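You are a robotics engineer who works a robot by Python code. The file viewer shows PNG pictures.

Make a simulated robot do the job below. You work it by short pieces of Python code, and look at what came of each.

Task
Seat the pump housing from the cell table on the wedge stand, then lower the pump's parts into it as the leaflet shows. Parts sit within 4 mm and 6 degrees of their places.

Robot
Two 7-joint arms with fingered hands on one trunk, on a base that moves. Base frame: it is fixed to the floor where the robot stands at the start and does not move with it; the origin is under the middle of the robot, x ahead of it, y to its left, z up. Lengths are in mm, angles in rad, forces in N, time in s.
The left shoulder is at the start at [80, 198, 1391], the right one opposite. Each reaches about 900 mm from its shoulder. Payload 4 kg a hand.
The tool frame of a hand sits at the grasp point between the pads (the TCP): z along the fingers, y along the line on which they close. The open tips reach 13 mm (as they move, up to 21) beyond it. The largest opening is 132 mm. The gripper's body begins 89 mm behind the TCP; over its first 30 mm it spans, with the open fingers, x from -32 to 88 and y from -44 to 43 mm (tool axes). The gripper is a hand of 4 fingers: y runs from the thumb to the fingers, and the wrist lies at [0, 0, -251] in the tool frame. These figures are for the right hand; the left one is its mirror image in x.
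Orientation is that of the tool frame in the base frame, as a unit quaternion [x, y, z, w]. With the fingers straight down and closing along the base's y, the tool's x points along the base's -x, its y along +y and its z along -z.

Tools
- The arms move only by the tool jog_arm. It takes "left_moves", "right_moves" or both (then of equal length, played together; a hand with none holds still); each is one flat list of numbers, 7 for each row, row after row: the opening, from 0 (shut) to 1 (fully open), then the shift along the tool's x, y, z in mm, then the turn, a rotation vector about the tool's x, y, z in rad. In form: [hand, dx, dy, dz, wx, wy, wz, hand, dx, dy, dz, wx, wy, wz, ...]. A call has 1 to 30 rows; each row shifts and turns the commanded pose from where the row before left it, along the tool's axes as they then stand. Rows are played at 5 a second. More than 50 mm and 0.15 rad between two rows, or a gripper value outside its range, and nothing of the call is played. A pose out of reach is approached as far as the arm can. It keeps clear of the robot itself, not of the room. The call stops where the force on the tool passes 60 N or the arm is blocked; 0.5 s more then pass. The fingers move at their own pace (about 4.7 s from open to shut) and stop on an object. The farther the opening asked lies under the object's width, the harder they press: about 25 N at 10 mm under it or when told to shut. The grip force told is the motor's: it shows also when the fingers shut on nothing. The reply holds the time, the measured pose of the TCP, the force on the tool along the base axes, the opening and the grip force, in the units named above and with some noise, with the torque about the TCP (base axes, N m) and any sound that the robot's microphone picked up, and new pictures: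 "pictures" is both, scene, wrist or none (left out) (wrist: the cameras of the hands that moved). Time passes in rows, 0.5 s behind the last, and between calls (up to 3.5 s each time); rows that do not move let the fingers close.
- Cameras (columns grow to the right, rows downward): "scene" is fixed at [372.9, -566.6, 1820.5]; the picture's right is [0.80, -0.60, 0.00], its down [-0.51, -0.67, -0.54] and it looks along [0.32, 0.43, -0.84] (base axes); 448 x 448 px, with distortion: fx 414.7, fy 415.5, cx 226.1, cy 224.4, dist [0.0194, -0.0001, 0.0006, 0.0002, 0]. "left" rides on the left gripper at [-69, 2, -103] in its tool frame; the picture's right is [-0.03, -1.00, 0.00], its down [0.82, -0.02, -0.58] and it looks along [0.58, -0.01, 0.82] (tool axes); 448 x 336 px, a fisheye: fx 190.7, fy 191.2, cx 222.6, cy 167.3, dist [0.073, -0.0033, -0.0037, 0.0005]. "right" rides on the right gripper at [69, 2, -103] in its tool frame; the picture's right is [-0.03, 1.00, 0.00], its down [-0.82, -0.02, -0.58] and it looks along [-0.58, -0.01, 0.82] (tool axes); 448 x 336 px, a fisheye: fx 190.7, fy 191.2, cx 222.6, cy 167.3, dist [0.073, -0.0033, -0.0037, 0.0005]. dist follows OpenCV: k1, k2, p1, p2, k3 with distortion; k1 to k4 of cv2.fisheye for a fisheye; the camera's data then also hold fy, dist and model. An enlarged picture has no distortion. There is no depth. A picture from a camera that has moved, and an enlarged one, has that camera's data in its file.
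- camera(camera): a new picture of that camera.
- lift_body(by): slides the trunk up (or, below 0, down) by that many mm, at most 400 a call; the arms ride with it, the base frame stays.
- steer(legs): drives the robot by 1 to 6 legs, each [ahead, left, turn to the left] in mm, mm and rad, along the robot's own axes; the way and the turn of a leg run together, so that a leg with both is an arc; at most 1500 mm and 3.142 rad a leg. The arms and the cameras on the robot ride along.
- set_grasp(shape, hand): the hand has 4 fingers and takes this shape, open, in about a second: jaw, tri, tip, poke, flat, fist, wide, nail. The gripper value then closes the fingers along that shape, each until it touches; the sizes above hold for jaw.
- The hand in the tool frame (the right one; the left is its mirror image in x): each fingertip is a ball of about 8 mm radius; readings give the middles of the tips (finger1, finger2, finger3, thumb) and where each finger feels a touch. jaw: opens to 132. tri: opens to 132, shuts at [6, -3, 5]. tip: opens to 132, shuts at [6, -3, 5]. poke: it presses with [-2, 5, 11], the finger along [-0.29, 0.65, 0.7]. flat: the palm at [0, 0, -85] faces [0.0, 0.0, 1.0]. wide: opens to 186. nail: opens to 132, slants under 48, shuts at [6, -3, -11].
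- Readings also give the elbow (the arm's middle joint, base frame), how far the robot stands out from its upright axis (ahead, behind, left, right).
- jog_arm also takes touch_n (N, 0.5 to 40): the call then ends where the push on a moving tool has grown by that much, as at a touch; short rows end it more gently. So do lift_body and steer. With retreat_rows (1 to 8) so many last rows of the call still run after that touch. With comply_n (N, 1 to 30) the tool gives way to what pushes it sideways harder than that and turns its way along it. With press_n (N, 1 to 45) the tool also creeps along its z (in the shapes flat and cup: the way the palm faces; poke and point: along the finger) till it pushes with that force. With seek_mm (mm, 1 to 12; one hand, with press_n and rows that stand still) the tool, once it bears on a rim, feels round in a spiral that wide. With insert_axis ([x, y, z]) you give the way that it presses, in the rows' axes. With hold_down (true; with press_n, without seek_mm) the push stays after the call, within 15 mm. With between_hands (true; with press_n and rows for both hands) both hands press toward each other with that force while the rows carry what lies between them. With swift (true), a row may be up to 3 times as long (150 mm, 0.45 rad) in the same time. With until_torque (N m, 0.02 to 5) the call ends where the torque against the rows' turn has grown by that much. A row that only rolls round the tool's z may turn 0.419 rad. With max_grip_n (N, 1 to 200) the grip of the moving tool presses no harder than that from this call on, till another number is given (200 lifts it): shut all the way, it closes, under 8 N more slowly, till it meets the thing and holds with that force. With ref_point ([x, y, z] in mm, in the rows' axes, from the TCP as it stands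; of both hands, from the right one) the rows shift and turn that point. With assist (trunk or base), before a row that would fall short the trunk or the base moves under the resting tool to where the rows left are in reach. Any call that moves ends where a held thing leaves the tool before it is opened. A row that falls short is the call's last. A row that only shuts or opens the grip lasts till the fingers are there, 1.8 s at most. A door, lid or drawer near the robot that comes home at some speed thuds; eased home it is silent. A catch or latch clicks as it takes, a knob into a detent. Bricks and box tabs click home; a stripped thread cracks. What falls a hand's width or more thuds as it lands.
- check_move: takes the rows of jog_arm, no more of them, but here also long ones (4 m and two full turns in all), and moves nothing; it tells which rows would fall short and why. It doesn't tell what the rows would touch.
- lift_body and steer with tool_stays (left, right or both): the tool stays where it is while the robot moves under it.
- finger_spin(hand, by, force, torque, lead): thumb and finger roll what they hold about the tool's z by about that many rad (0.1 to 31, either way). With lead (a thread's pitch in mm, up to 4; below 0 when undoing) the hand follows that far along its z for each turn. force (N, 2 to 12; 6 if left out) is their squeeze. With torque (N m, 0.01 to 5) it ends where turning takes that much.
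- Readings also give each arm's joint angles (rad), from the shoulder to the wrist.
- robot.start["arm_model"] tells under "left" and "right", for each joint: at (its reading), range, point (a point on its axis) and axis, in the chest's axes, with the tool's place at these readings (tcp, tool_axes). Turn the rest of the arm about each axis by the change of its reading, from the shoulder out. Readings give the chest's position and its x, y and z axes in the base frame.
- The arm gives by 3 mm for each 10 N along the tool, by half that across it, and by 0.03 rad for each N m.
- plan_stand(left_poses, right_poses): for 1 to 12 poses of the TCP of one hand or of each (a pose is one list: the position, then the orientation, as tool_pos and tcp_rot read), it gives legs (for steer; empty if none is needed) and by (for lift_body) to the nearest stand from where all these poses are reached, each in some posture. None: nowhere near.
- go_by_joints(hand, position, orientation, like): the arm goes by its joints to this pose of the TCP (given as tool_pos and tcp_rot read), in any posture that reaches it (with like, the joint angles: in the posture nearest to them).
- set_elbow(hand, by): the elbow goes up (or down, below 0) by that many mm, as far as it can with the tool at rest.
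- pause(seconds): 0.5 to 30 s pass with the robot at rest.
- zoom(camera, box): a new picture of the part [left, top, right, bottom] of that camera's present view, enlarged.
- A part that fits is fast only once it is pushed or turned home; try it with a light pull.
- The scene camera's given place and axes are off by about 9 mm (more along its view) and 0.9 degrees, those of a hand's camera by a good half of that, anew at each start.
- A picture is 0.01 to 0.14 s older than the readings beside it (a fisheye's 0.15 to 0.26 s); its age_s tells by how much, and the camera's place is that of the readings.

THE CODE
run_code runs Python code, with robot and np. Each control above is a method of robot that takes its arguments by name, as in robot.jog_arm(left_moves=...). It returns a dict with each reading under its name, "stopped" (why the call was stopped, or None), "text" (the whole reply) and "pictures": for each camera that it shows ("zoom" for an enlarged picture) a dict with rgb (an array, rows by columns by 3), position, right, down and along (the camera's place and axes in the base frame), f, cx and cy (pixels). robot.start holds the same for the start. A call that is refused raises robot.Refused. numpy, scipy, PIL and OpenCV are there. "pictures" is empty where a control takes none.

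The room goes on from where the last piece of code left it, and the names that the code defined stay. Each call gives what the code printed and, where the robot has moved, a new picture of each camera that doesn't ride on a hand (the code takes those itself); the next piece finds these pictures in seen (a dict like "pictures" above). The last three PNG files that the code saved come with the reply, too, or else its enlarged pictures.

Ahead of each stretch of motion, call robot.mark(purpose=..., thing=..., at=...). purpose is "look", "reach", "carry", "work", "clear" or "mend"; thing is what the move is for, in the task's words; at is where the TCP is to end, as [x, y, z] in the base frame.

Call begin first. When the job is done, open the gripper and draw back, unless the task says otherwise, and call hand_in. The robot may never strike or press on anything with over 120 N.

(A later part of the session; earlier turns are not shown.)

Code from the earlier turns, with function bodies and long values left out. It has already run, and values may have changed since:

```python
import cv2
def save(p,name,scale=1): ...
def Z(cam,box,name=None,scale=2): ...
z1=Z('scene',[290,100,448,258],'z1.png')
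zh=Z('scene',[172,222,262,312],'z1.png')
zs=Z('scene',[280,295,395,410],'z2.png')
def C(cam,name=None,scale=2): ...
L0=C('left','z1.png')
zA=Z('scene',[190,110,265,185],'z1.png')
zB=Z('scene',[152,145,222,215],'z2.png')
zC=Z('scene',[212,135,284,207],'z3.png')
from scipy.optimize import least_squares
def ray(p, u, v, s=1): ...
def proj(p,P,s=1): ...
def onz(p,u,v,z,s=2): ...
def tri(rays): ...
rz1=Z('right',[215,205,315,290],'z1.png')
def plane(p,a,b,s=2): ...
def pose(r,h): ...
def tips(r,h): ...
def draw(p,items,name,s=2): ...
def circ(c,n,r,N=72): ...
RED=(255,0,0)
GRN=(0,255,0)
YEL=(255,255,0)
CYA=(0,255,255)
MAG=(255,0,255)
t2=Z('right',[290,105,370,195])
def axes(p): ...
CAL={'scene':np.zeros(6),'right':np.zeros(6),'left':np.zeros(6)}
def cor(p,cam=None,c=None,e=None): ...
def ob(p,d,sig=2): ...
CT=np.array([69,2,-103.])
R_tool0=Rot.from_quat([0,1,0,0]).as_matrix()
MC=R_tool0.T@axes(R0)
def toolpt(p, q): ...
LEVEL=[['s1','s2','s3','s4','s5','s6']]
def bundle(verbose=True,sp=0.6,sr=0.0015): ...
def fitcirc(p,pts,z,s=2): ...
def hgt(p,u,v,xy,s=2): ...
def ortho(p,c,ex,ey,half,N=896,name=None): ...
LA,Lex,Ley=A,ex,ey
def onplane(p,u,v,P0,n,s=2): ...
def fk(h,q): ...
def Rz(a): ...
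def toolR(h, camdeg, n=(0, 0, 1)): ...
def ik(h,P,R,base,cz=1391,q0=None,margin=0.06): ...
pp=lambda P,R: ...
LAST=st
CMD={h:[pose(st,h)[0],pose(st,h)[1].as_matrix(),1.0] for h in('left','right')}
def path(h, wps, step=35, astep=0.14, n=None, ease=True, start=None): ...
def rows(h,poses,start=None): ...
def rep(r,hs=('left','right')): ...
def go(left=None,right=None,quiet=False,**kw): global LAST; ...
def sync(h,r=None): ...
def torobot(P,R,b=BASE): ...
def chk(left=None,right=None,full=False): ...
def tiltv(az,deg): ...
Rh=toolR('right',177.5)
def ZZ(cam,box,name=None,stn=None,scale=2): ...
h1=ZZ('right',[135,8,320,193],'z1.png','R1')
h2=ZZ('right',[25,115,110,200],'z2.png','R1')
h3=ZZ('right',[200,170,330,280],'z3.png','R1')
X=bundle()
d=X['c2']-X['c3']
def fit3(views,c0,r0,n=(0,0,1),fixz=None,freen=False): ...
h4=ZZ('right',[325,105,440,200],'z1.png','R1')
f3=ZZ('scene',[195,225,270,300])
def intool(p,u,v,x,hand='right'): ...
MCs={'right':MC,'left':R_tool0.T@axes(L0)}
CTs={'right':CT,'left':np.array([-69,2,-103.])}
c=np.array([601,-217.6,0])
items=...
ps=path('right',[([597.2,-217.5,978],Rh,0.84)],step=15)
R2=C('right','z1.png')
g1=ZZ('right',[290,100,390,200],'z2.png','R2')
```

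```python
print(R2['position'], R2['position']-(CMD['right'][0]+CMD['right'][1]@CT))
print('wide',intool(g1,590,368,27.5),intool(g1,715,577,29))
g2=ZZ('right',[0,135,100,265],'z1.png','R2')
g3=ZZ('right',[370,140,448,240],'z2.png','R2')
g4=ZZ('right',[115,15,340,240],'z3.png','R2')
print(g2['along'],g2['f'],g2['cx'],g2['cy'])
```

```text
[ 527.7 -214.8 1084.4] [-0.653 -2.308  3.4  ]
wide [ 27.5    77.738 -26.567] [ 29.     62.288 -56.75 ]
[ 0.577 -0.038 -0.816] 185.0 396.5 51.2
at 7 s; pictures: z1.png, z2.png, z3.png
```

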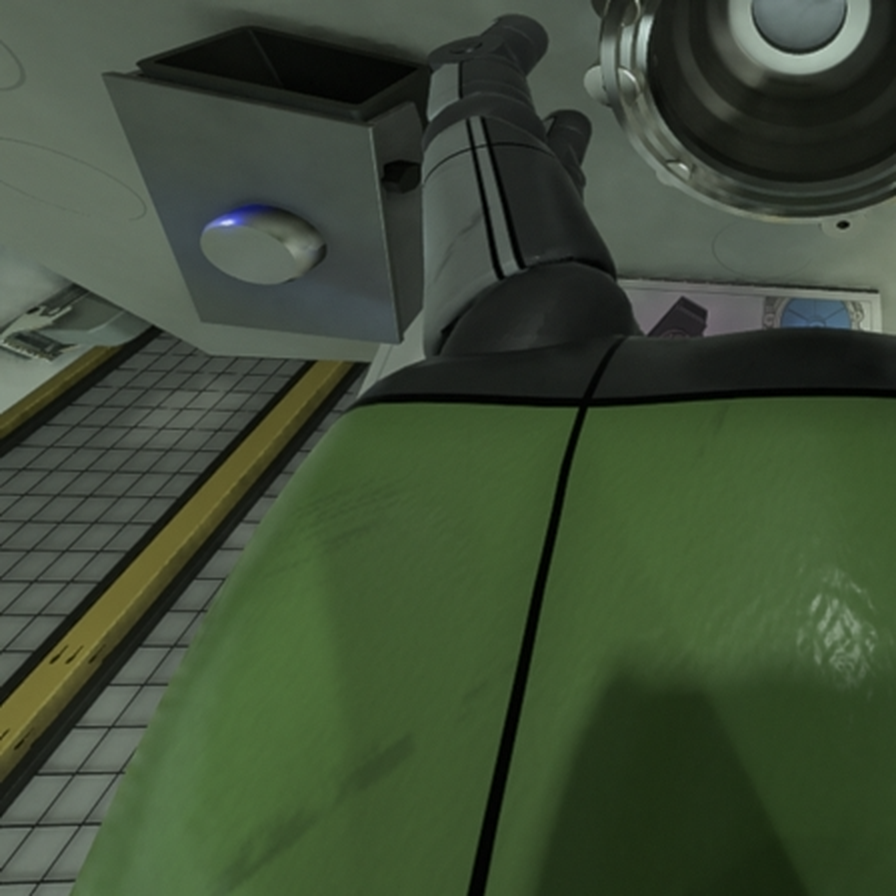

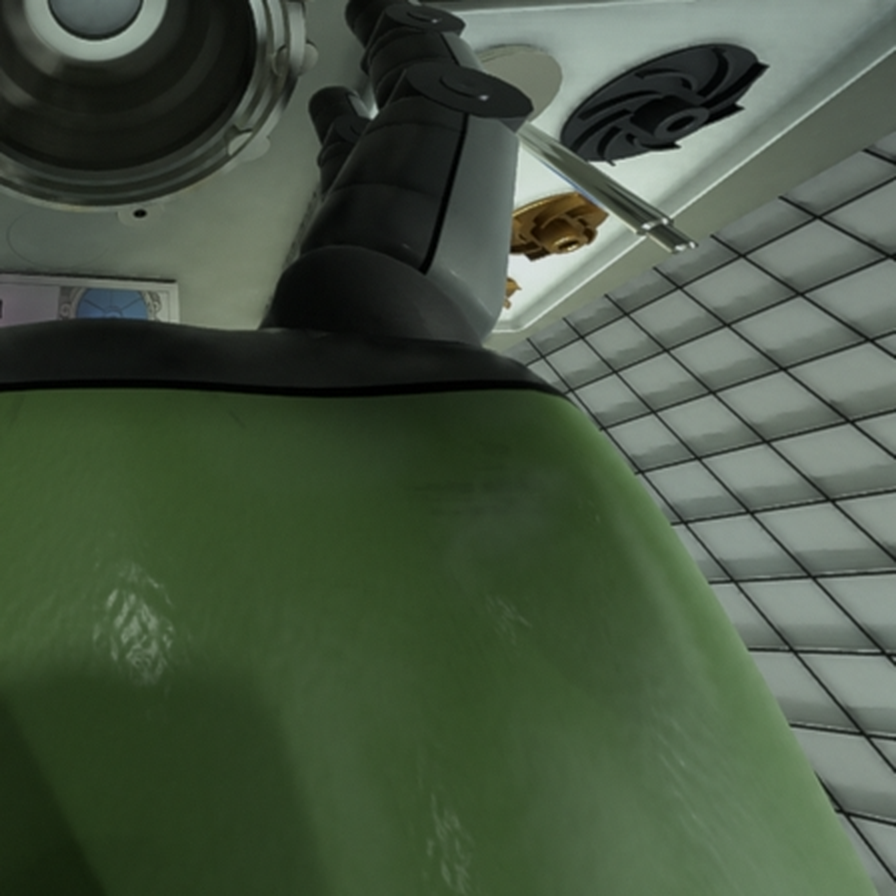

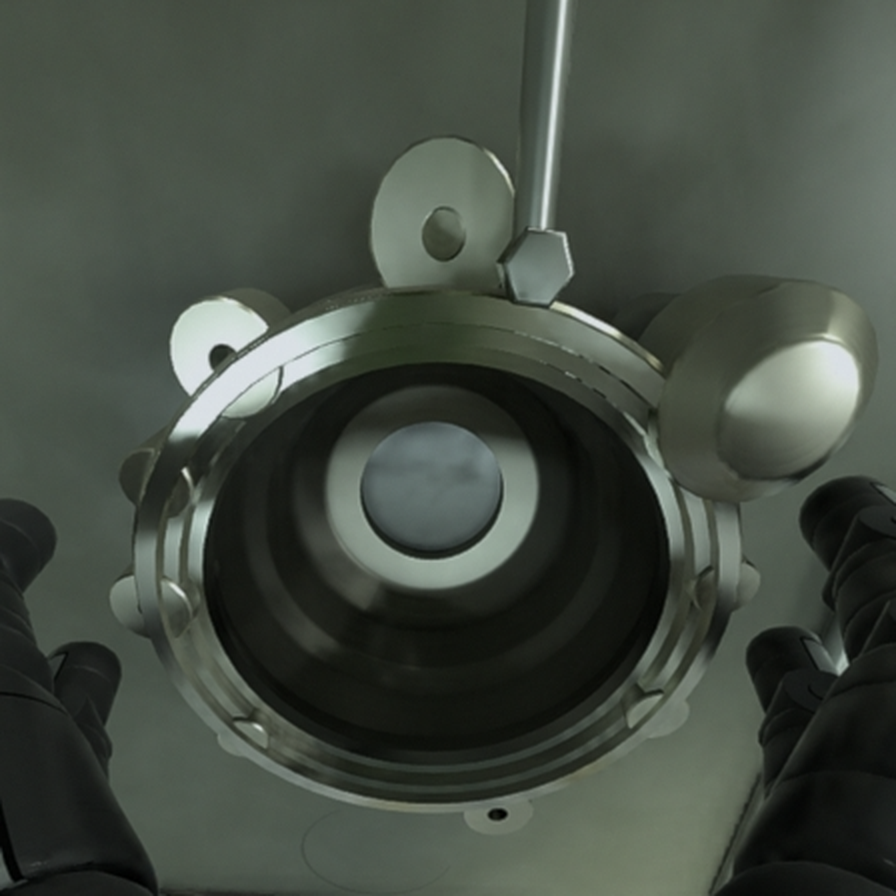

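```python
g5=ZZ('right',[12,198,54,240],'z1.png','R2')
g6=ZZ('right',[402,203,432,233],'z2.png','R2')
g7=ZZ('right',[400,148,446,194],'z3.png','R2')
ob(g4,dict(lug0=(444,233),hex0=(538,266),lug1=(498,814)))
ob(g2,dict(c3=(103,74),c0=(369,126),c1=(399,343),c2=(201,323),leafA=(879,291)),1.5)
ob(zs,dict(c0=(93,329),c1=(671,133)))
ob(g3,dict(shaft=(686,246),black=(682,122),imp1=(571,243)),1.5); ob(h4,dict(black=(467,494)))
ob(zB,dict(shaft=(537,378),black=(334,277))); ob(zA,dict(imp1=(255,412)))
LEVEL.append(['lug0','lug1']); LEVEL.append(['c0','c3']); LEVEL.append(['c1','c2'])
X=bundle(sp=0.8)
for k in ('lug0','lug1','c0','c1','c2','c3','leafA','cap','rib1','shaft','black','imp1'): print(k,X[k].round(1))
def standpose():
    a=(X['c1']+X['c2']-X['c0']-X['c3'])/2; b=(X['c0']+X['c1']-X['c2']-X['c3'])/2; c=(X['c0']+X['c1']+X['c2']+X['c3'])/4
    print('len',np.linalg.norm(a),np.linalg.norm(b),'slope',np.degrees(np.arcsin(a[2]/np.linalg.norm(a))),'az',np.degrees(np.arctan2(a[1],a[0])),np.degrees(np.arctan2(b[1],b[0])),c)
    return c,a,b
standpose()
```

```text
tip [-1.9  3. ] tip [ 2.8 -7.8] tip [-3.7 -5.6] tip [-0.7  7.4] 
cost 21.907792566818376 92
scene [-2.9  6.7 11.5] [ -5.9 -15.9  -9.6] +- [2.7 2.7 2.7] [2.9 3.  2.1]
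right [-0.8  5.3 -2.7] [ 2.6 -3.8  1.9] +- [0.5 0.5 0.3] [3.3 2.8 1.9]
left [ 0.2 -0.4 -3. ] [2.8 3.7 0.6] +- [2.5 1.9 1.9] [3.6 4.1 3.3]
L0 [ 0.1 -0.   0. ] [-0.2 -0.2  0.1]
R0 [-0.   0.3  0.3] [0.4 0.6 0.2]
R1 [ 0.7  0.3 -0.2] [0.6 0.  0.8]
R2 [-0.1  0.4  0.4] [-0.3 -0.8 -1.3]
lug0 [ 529.5 -212.6  987.5]
lug1 [ 670.1 -203.1  987.5]
c0 [ 629.2 -429.2  951. ]
c1 [ 775.  -485.2  987.3]
c2 [ 738.2 -581.3  987.7]
c3 [ 592.5 -525.1  950.9]
leafA [ 889.3 -157.5  904.7]
cap [911.5 -29.8 919.7]
rib1 [792.2 -27.5 913.9]
shaft [ 684.9   13.3 1002.3]
black [697.9 122.6 918.5]
imp1 [817.5 132.8 921.6]
len 160.3883834311788 102.81395068649698 slope 13.182064803279669 az -21.039769402497846 69.05167948203416 [ 683.745 -505.209  969.255]
at 7 s; pictures: z1.png, z2.png, z3.png
```

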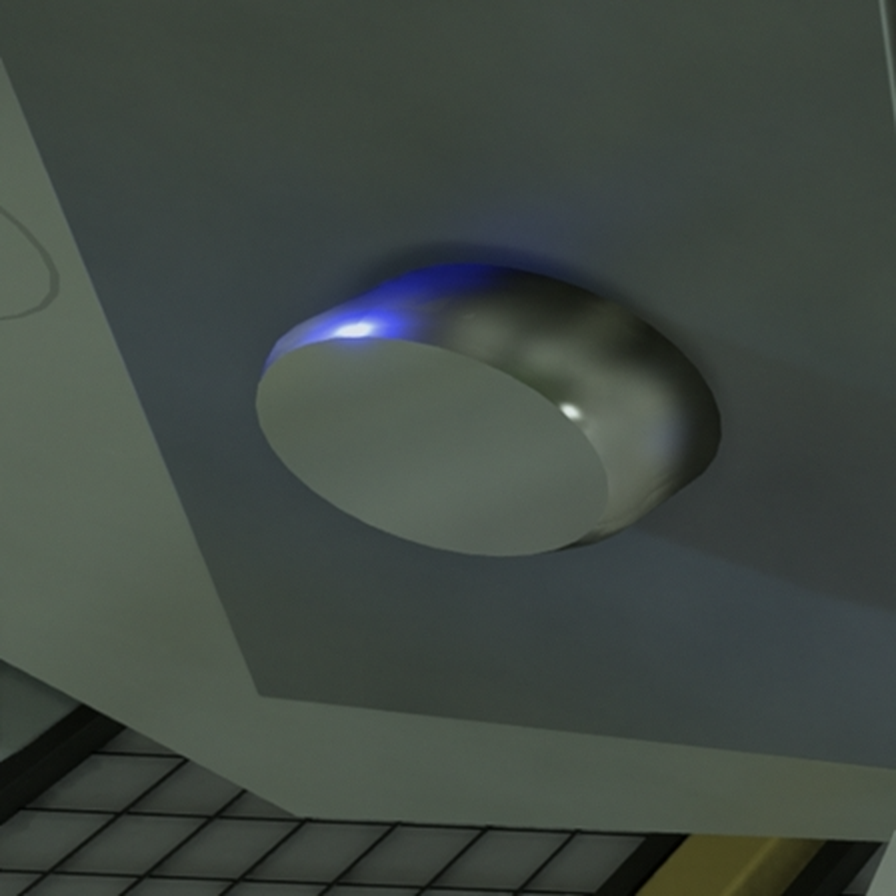

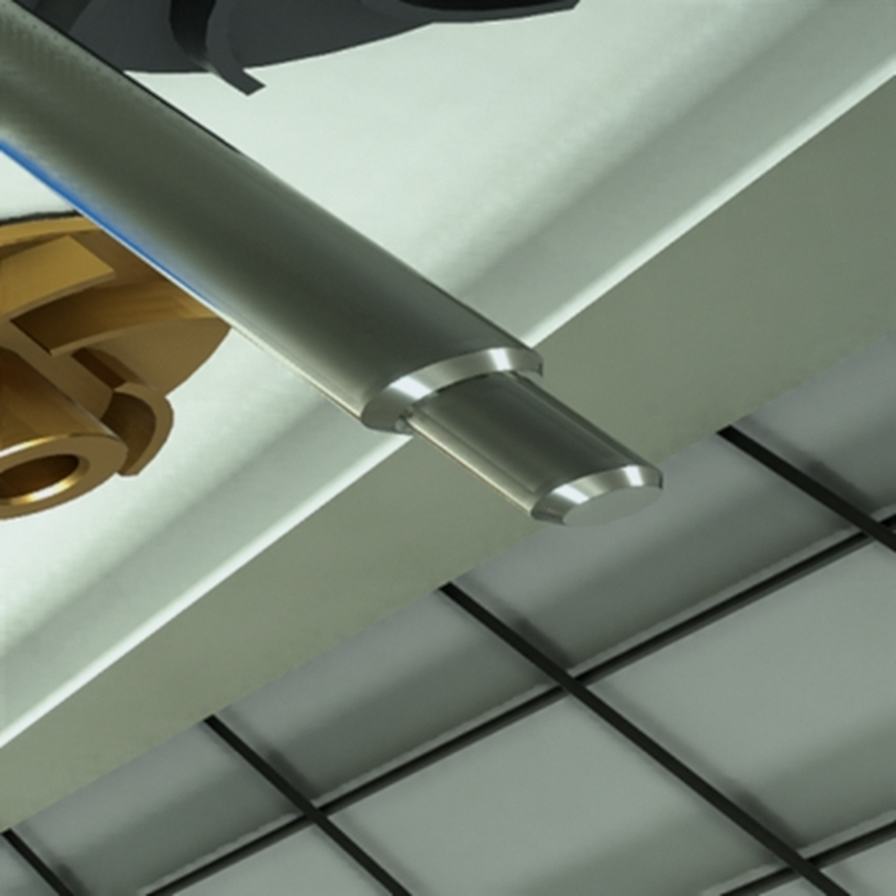

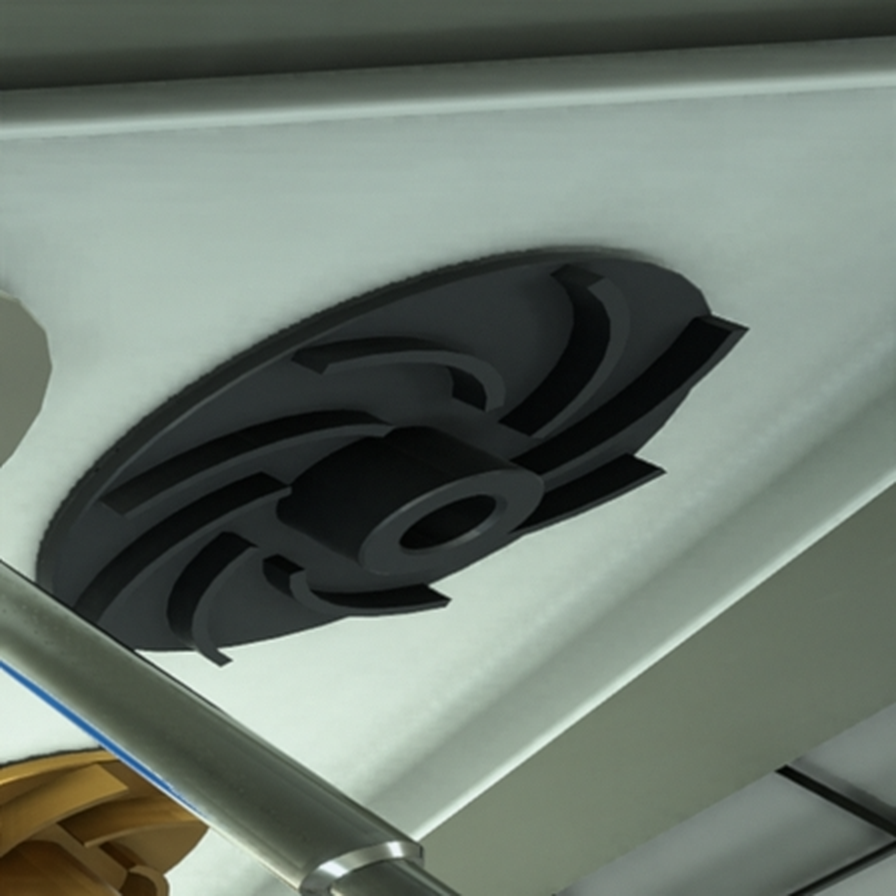

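```python
cS,a,b=standpose(); uS=a/np.linalg.norm(a); vS=np.cross([0,0,1],uS); vS/=np.linalg.norm(vS); nS=np.cross(uS,vS); print(nS)
print('boss top',bt:=fit3([(zs,[(386,405),(551,408),(465,327),(472,489)]),(g5,[(256,405),(608,487),(365,338),(500,555)])],cS+nS*10,21,nS)); d=bt[0][:3]-cS; print(d@uS,d@vS,d@nS)
P,R,_=CMD['right']
r=go(right=[(P,R,g) for g in (0.78,0.72,0.66,0.6,0.55,0.55)],max_grip_n=45)
R3=C('right','z1.png'); R3['cam']='right'; R3['st']='R3'; print(R3['position'])
k1=ZZ('right',[115,15,340,240],'z2.png','R3')
f4=ZZ('scene',[175,220,275,320],'z3.png')
```

```text
len 160.3883834311788 102.81395068649698 slope 13.182064803279669 az -21.039769402497846 69.05167948203416 [ 683.745 -505.209  969.255]
[-0.213  0.082  0.974]
boss top (array([ 683.675, -505.125,  981.987,   19.997]), 0.19)
2.810984269124792 0.053076846013913256 12.417856034464197
t 10.9 stopped: None
right pos [ 596.9 -217.1  979.6] d_cmd [-0.3  0.4  1.6] drot [-2.  0.  2.] F [0.4, 2.1, -0.2] T [0.07, -0.08, 0.09] w 126.0 gf 25.0
   tips [[18.1, 65.8, 7.2], [-18.2, 69.4, 7.6], [-17.9, -67.9, 6.7], [19.2, -67.4, 8.3]] q [0.038, 0.37, 0.531, 1.025, 2.169, 2.485, 0.602]
   left_mean force : [-0.07, -0.12, 0.13]
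   right_mean force : [0.33, 0.67, 0.0]
   right_touch : [[17.0, 61.5, 0.3], [-18.0, 63.0, -2.6], [-16.7, -62.7, -2.0], [18.3, -62.1, -2.5]]
   right joints allow a turn about the tool's z of : [2.443, -3.84]
   chest [3.5, 1.3, 1393.7]
[ 527.6 -213.2 1083.7]
at 11 s; pictures: scene, z1.png, z2.png, z3.png
```

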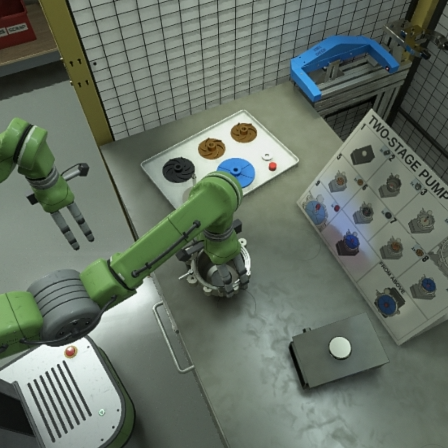

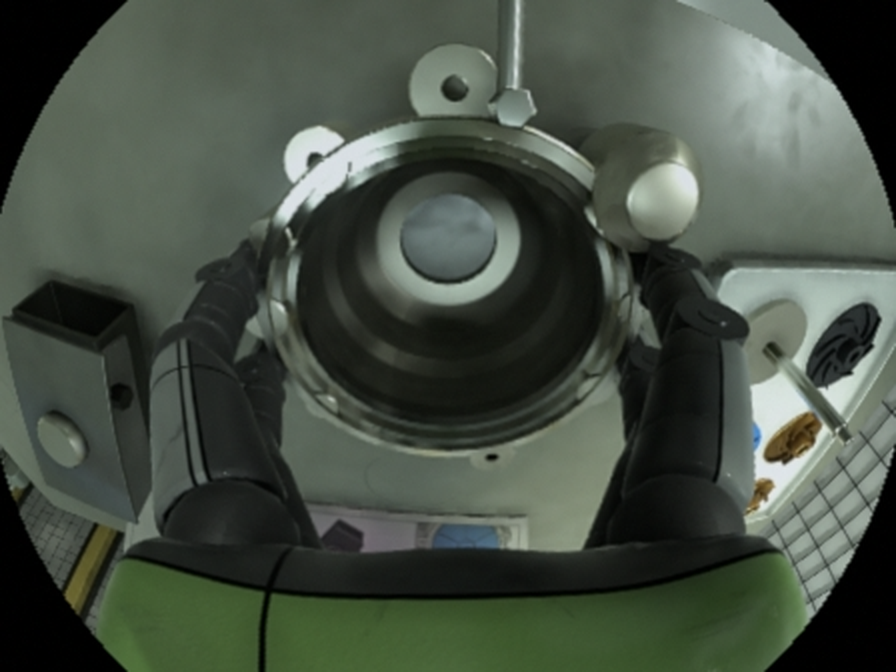

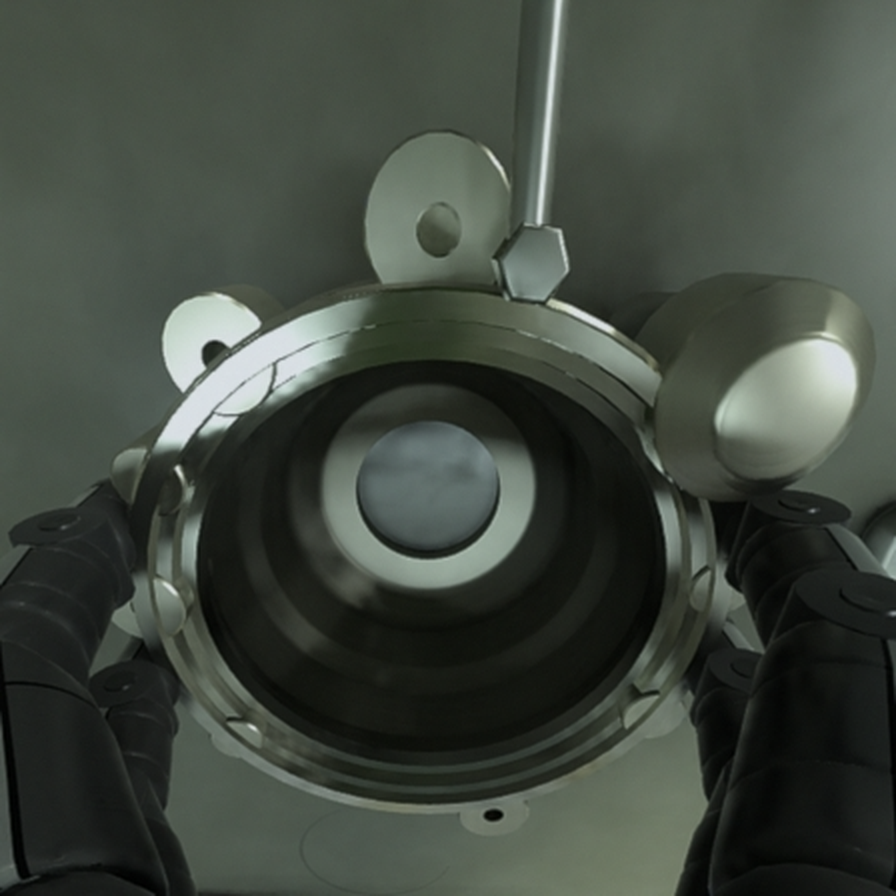

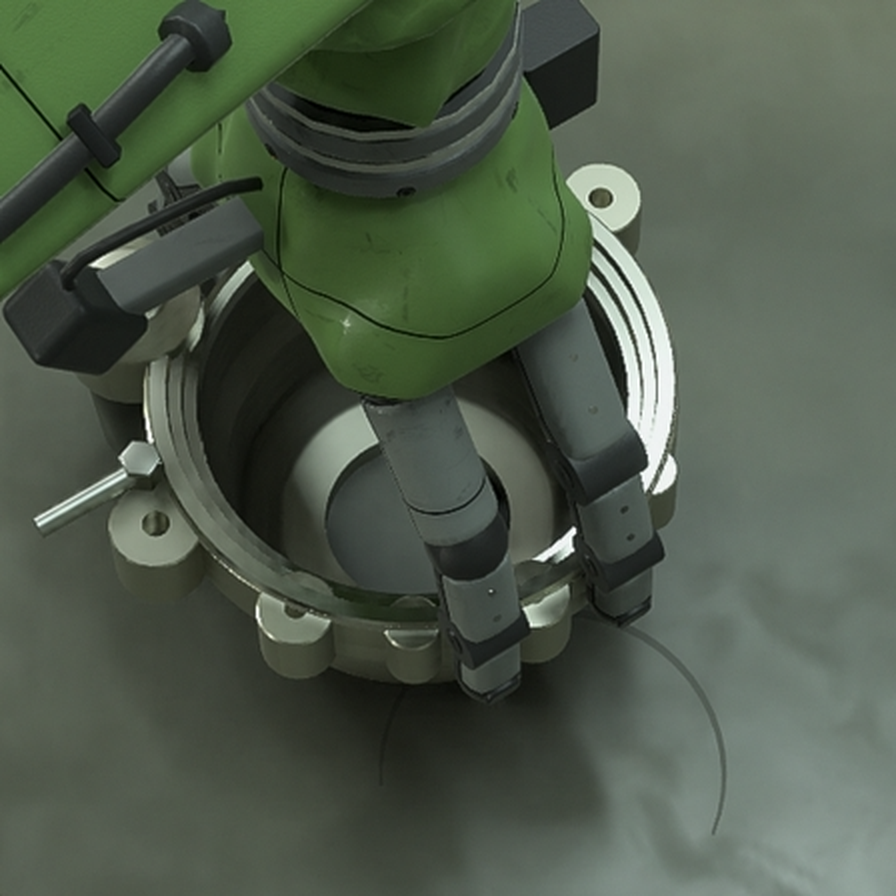

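```python
robot.mark(purpose='carry',thing='pump housing',at=list(map(float,cS+nS*77)))
P,R,g=CMD['right']
r=go(right=[(P+[0,0,dz],R,g) for dz in (2,5,9,15)])
k2=ZZ('right',[115,15,340,240],'z2.png','R4'); print(k2['position'])
```

```text
t 12.2 stopped: None
right pos [ 596.2 -217.6  996.1] d_cmd [-1.  -0.1  3.1] drot [-4.  0. -2.] F [-1.0, 1.1, -16.5] T [-0.25, -0.08, -0.23] w 126.0 gf 24.9
   tips [[18.2, 65.4, 8.1], [-19.1, 67.8, 6.5], [-17.9, -67.9, 6.7], [19.2, -67.4, 8.3]] q [0.037, 0.353, 0.592, 1.016, 2.11, 2.555, 0.55]
   right_touch : [[17.3, 60.2, 1.4], [-18.5, 63.8, -0.8], [-16.7, -63.8, -0.6], [17.6, -62.2, -2.0]]
   right joints allow a turn about the tool's z of : [2.618, -3.84]
   chest [5.6, -0.7, 1394.4]
[ 527.6 -214.5 1100.4]
at 12 s; pictures: scene, z2.png
```

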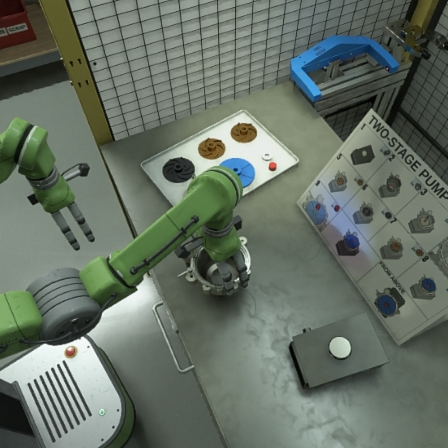

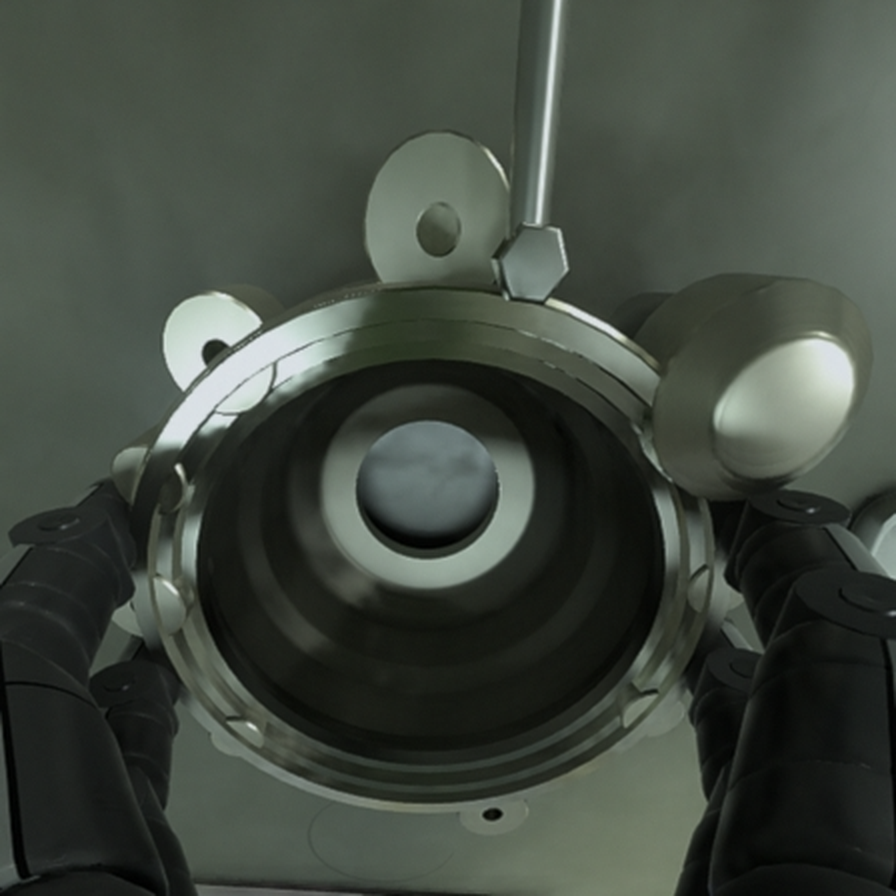

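```python
def toolcam(p,h):
    # the picture's corrected camera, expressed in the tool frame
    q=cor(p,e=np.zeros(6)); Rt=axes(p)@MCs[h].T; o=dict(q)
    o['position']=Rt.T@(q['position']-p['position'])+CTs[h]
    for k in('right','down','along'): o[k]=Rt.T@q[k]
    o['cam']='none'; o.pop('st',None); return o
CAL['none']=np.zeros(6)
kt=toolcam(k2,'right')
l0=onz(kt,438,229,-7.0); l1=onz(kt,492,814,-7.0); print(l0,l1,np.linalg.norm(l1-l0))
print(fitcirc(kt,[(356,487),(499,487),(428,420),(428,559)],72))
HOFF=np.array([-3.8,-0.6,78.])
dl=(l1-l0); dl/=np.linalg.norm(dl)
want=np.cos(np.radians(14.2))*(-vS)+np.sin(np.radians(14.2))*uS
best=min(np.arange(60,95,0.1),key=lambda a:np.linalg.norm(toolR('right',a,nS)@dl-want)); print(best)
RH=toolR('right',best,nS); PH=cS-RH@HOFF; print(PH)
BASE=(215,-135,-0.25)
Pr,Rr=torobot(PH+nS*45,RH,BASE); print(Pr)
P,R,g=CMD['right']
ps=path('right',[(Pr,Rr,g)],astep=0.085)
print(len(ps),chk(right=ps))
print(chk(right=ps+[(*torobot(PH,RH,BASE),g)]))
```

```text
[67.691  3.139 -7.   ] [-70.421  16.847  -7.   ] 138.7902663285992
(array([-3.943,  0.089, 72.   ]), np.float64(48.6))
77.50000000000026
[ 668.55  -495.242 1045.207]
[ 518.384 -235.633 1089.021]
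19 every row is in reach
every row is in reach
at 13 s; pictures: scene
```

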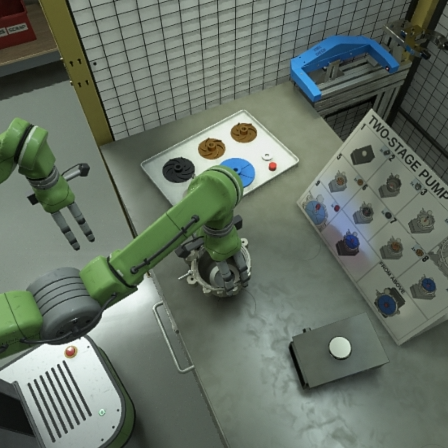

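```python
r=go(right=ps)
k3=ZZ('right',[115,15,340,240],'z1.png','R5')
if r['stopped'] is None and r['right_contact_force'][2]<-12:
    r=robot.steer(legs=[[227.8,-107.8,-0.25]]); LAST=r; print(r['text'])
    R6=C('right','z2.png'); R6['cam']='right'; R6['st']='R6'
    k4=ZZ('right',[115,15,340,240],'z3.png','R6')
```

```text
t 17.9 stopped: None
right pos [ 518.6 -236.2 1091.2] d_cmd [ 0.2 -0.6  2.2] drot [3. 6. 1.] F [0.4, 0.0, -15.6] T [-0.01, 0.21, -0.02] w 125.3 gf 25.1
   tips [[17.4, 63.6, 8.0], [-17.7, 65.9, 7.9], [-18.0, -69.1, 6.5], [20.4, -67.8, 6.9]] q [0.084, -0.187, 1.138, 1.34, 1.827, 2.875, 1.712]
   right_touch : [[17.5, 59.4, 9.3], [-18.6, 61.0, 7.3], [-17.2, -63.9, 4.2], [19.2, -63.2, 5.3]]
   right joints allow a turn about the tool's z of : [1.222, -5.061]
   chest [4.7, -1.9, 1396.7]
t: 21.4
left_tool_pos: [506.5, -31.2, 986.5]
left_tcp_rot: [0.069, 0.998, 0.0, -0.002]
left_contact_force: [0.1, -0.6, -0.1]
left_wrist_torque: [0.0, 0.0, 0.02]
left_gripper_width: 131.8
left_grip_force: 0.0
left_shape: jaw
left_fingertips: [[-18.2, 73.8, 5.3], [18.3, 74.8, 5.1], [18.6, -74.2, 5.2], [-18.2, -73.9, 4.7]]
left_joint angles: [-0.351, -0.62, 1.206, 1.429, 1.99, 2.705, -2.372]
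left_elbow: [250.0, 104.7, 1139.1]
right_tool_pos: [602.1, -369.9, 1097.0]
right_tcp_rot: [0.737, 0.665, 0.067, 0.098]
right_contact_force: [0.6, -0.3, -0.6]
right_wrist_torque: [0.0, -0.02, -0.01]
right_gripper_width: 101.1
right_grip_force: 0.1
right_shape: wide
right_fingertips: [[18.3, 58.7, 4.4], [-18.5, 59.3, 5.1], [-17.9, -58.8, 6.4], [18.0, -59.3, 5.4]]
right_joint angles: [0.086, -0.183, 1.141, 1.347, 1.827, 2.878, 1.71]
right_elbow: [296.8, -303.5, 1167.7]
trunk travel left (down, up): [-807.0, 33.0]
robot x, y, heading: [122.5, -68.3, -0.139]
stands out: [589.0, 275.0, 302.0, 278.0]
chest position: [121.9, -67.2, 1397.0]
chest axes: [[0.9908, -0.1353, -0.0016], [0.1353, 0.9908, 0.0003], [0.0015, -0.0005, 1.0]]
stopped in leg 1: the held thing left the tool; the commanded pose is now the measured one
at 21 s; pictures: scene, z1.png, z2.png, z3.png
```

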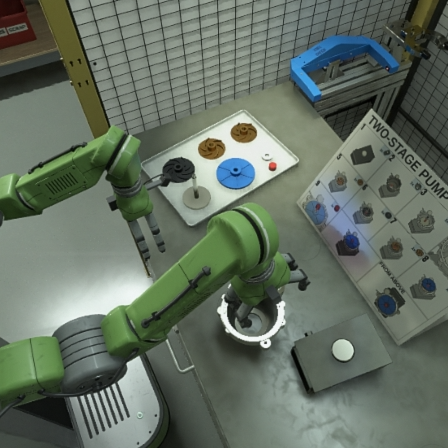

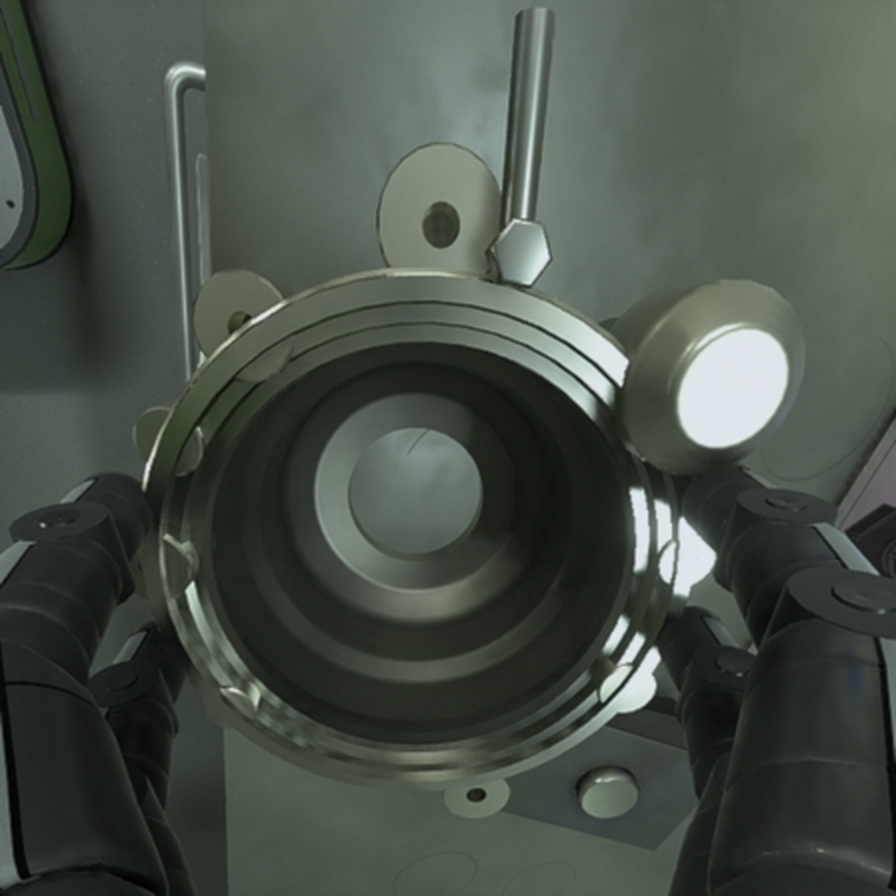

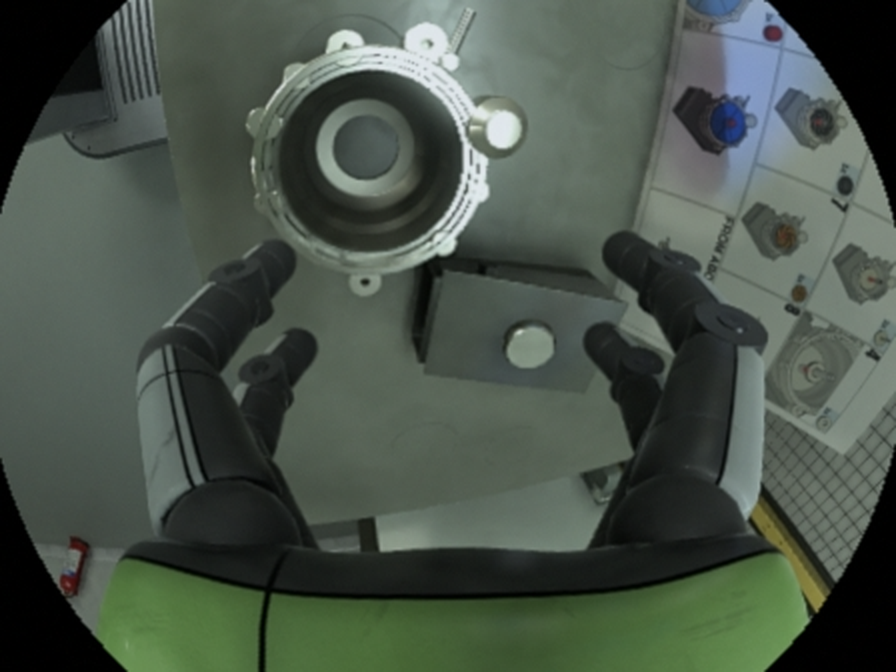

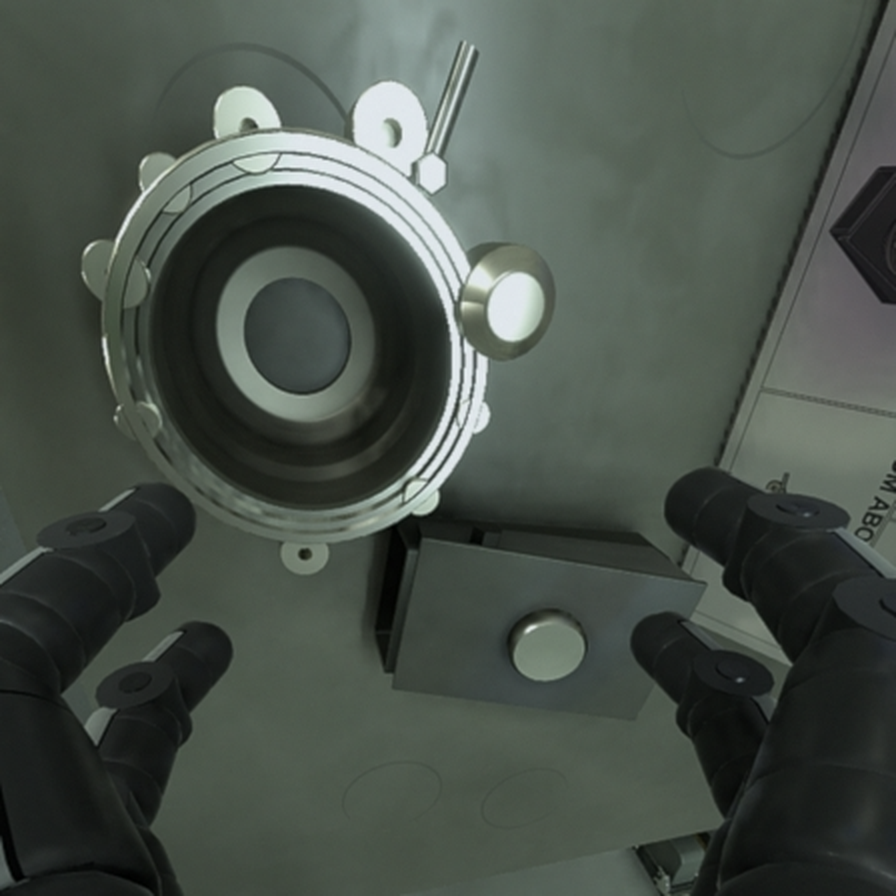

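```python
m1=ZZ('right',[200,118,320,205],'z1.png','R6')
zs2=ZZ('scene',[280,295,395,410],'z2.png')
m2=ZZ('right',[388,158,446,222]); 
ortho(m2,LA+Lex*360+Ley*228,Lex,Ley,62,name='z3.png')
print(R6['position'], pose(LAST,'right')[0]+pose(LAST,'right')[1].apply(CT))
zA2=ZZ('scene',[190,110,265,185]); zB2=ZZ('scene',[152,145,222,215]); zC2=ZZ('scene',[212,135,284,207])
def shift(a,b,box):
    x0,y0,x1,y1=[v//2 for v in box]
    A=cv2.cvtColor(a['rgb'].astype(np.uint8),cv2.COLOR_RGB2GRAY).astype(np.float32)[y0:y1,x0:x1]; B=cv2.cvtColor(b['rgb'].astype(np.uint8),cv2.COLOR_RGB2GRAY).astype(np.float32)[y0:y1,x0:x1]
    return np.round(np.array(cv2.phaseCorrelate(A,B,cv2.createHanningWindow(A.shape[::-1],cv2.CV_32F))[0])*2,1)
print(shift(zA,zA2,(80,310,440,600)),shift(zA,zA2,(470,130,820,400)),shift(zB,zB2,(380,350,770,850)),shift(zB,zB2,(200,140,560,490)),shift(zC,zC2,(40,270,550,690)),shift(zC,zC2,(600,180,780,335)),shift(zC,zC2,(690,325,830,465)))
```

```text
[ 586.6 -297.7 1196.6] [ 587.748 -295.813 1195.382]
[-0. -0.] [0. 1.] [ 0.2 -0.1] [-0. -0.] [0. 0.] [-0.  0.] [-0.   0.1]
at 21 s; pictures: z1.png, z2.png, z3.png
```

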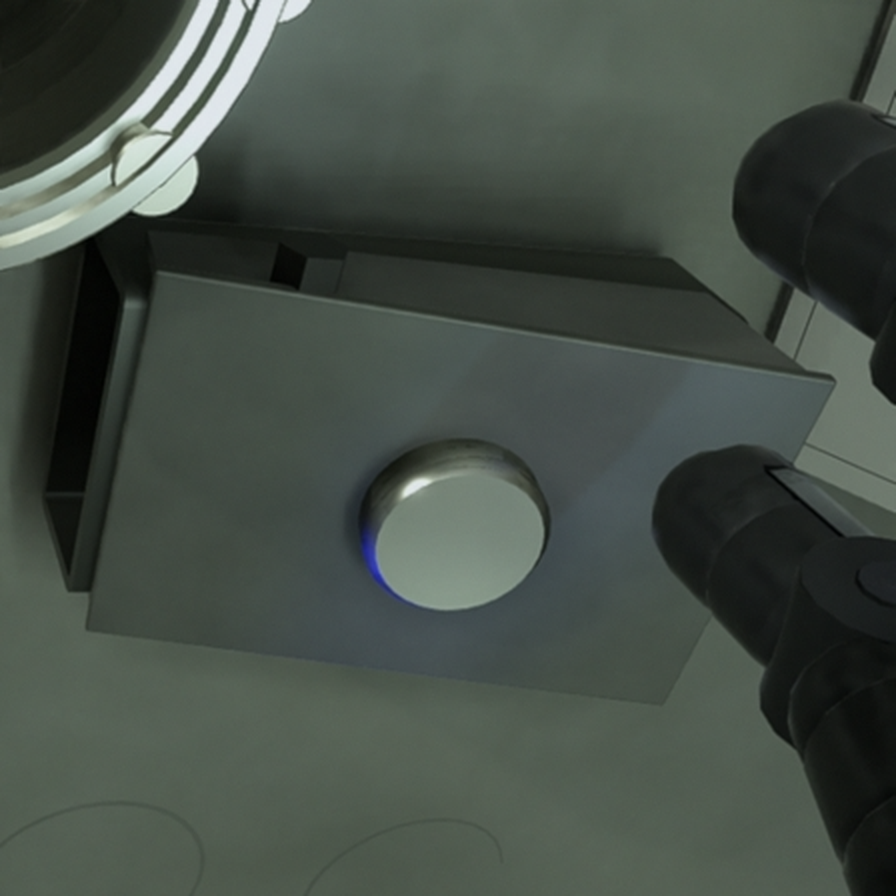

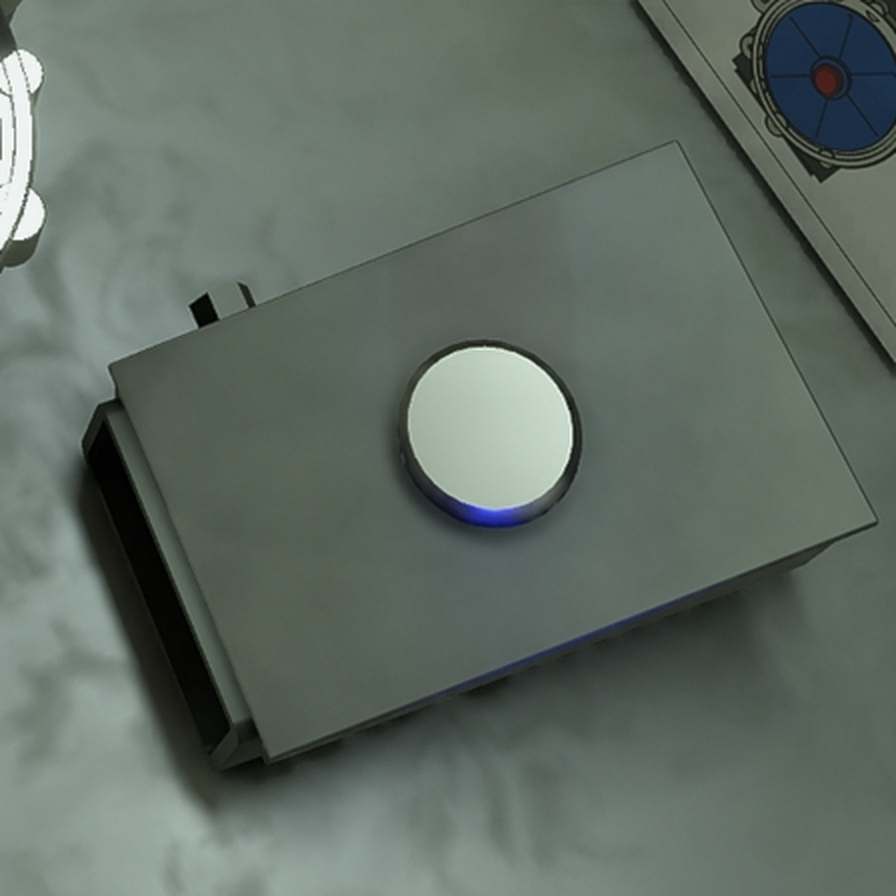

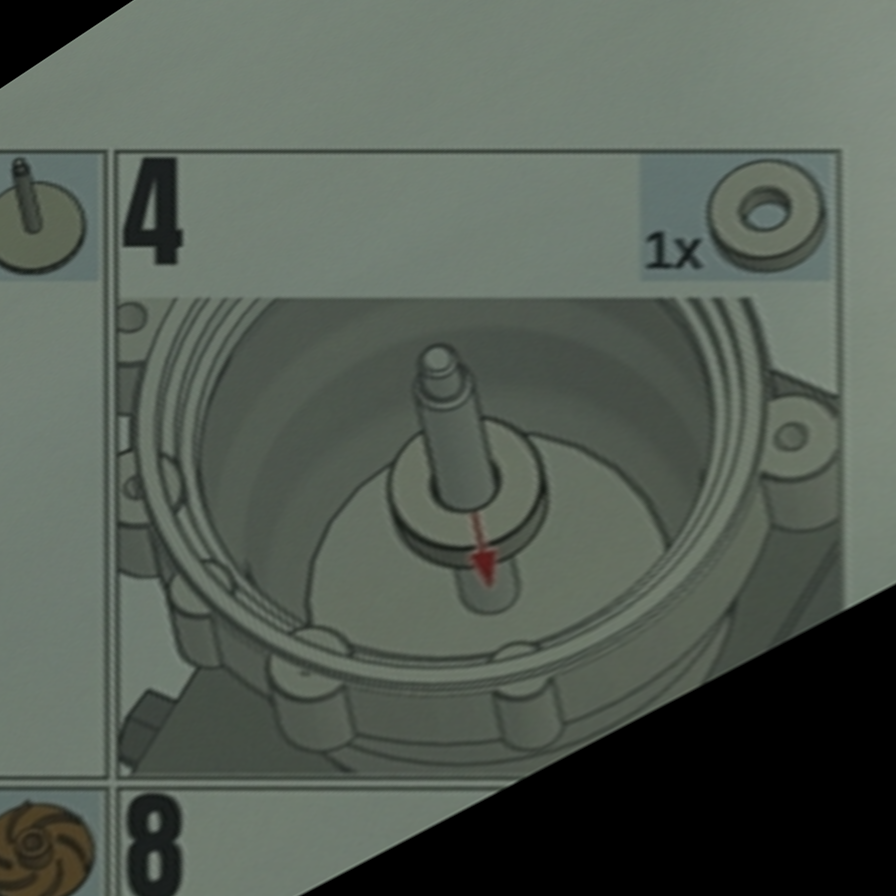

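```python
zh2=ZZ('scene',[207,268,297,358],'z1.png')
ob(zs2,dict(d0=(108,368),d1=(677,141),d2=(877,520),d3=(268,760))); ob(m1,dict(d0=(155,272),d1=(835,379),d2=(664,705),d3=(86,629)))
LEVEL+= [['d0','d3'],['d1','d2']]
X=bundle(sp=0.8)
def standpose(k='d'):
    a=(X[k+'1']+X[k+'2']-X[k+'0']-X[k+'3'])/2; b=(X[k+'0']+X[k+'1']-X[k+'2']-X[k+'3'])/2; c=sum(X[k+str(i)] for i in range(4))/4
    print('len',np.linalg.norm(a),np.linalg.norm(b),'slope',np.degrees(np.arcsin(a[2]/np.linalg.norm(a))),'az',np.degrees(np.arctan2(a[1],a[0])),np.degrees(np.arctan2(b[1],b[0])),c)
    return c,a,b
standpose('c'); cS,a,b=standpose('d'); uS=a/np.linalg.norm(a); vS=np.cross([0,0,1],uS); vS/=np.linalg.norm(vS); nS=np.cross(uS,vS); print(nS)
print('boss top',bt:=fit3([(zs2,[(407,428),(573,430),(487,347),(494,510)]),(m1,[(375,548),(545,532),(462,471),(455,610)])],cS+nS*10,21,nS)); d=bt[0][:3]-cS; print(d@uS,d@vS,d@nS)
print(onz(cor(k4),388,132,987.5),onz(cor(k4),305,554,987.5))
print(fitcirc(k4,[(103,340),(487,360),(280,128),(305,542)],988.5),fitcirc(k4,[(244,335),(351,337),(295,277),(300,395)],908.7))
c=np.array([601,-217.6,0])
prof=[(902,41),(904,44),(909,44),(913,46),(928,50),(940,53),(945,58.5),(968,64)]
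items=[('line',circ(c+[0,0,z],[0,0,1],r_),col) for (z,r_),col in zip(prof,[RED,GRN,YEL,CYA,MAG]*2)]
draw(cor(rz1),items,'z2.png')
```

```text
tip [-2.2  2.6] tip [ 3. -8.] tip [-3.5 -4.6] tip [-0.1  8. ] 
cost 23.73081132195377 100
scene [-1.1  6.9 12.1] [ -6.1 -17.7  -8.3] +- [2.5 2.5 2.4] [2.8 2.7 1.8]
right [-1.   5.6 -2.7] [ 4.8 -3.1  2.6] +- [0.5 0.5 0.3] [3.  2.6 1.7]
left [ 0.1 -0.2 -3.4] [1.2 3.2 0.3] +- [2.5 1.9 1.8] [3.4 4.1 3.3]
L0 [ 0.1 -0.   0.1] [-0.2 -0.1  0.1]
R0 [0.  0.3 0.3] [0.4 0.4 0.2]
R1 [ 0.7  0.1 -0.3] [0.5 0.1 0.6]
R2 [-0.3  0.3  0.4] [-0.3 -0.7 -1.4]
R6 [0.1 0.3 0.2] [ 0.3 -0.2  0.1]
len 160.27194870924743 102.7447854763043 slope 13.04960964979646 az -21.048035395277594 69.04036032503679 [ 683.427 -505.242  968.737]
len 160.96501635914026 102.90328086428332 slope 12.85026688228373 az -17.96731429750477 71.85737125304028 [ 684.943 -512.068  966.264]
[-0.212  0.069  0.975]
boss top (array([ 684.902, -511.907,  979.011,   20.323]), 0.23)
2.748741554024607 0.14100299103961197 12.447231024589568
[ 627.49  -284.212  987.5  ] [ 569.483 -412.234  987.5  ]
(array([ 589.324, -344.332,  988.5  ]), np.float64(129.5)) (array([ 589.489, -344.884,  908.7  ]), np.float64(48.8))
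at 21 s; pictures: z1.png, z2.png
```

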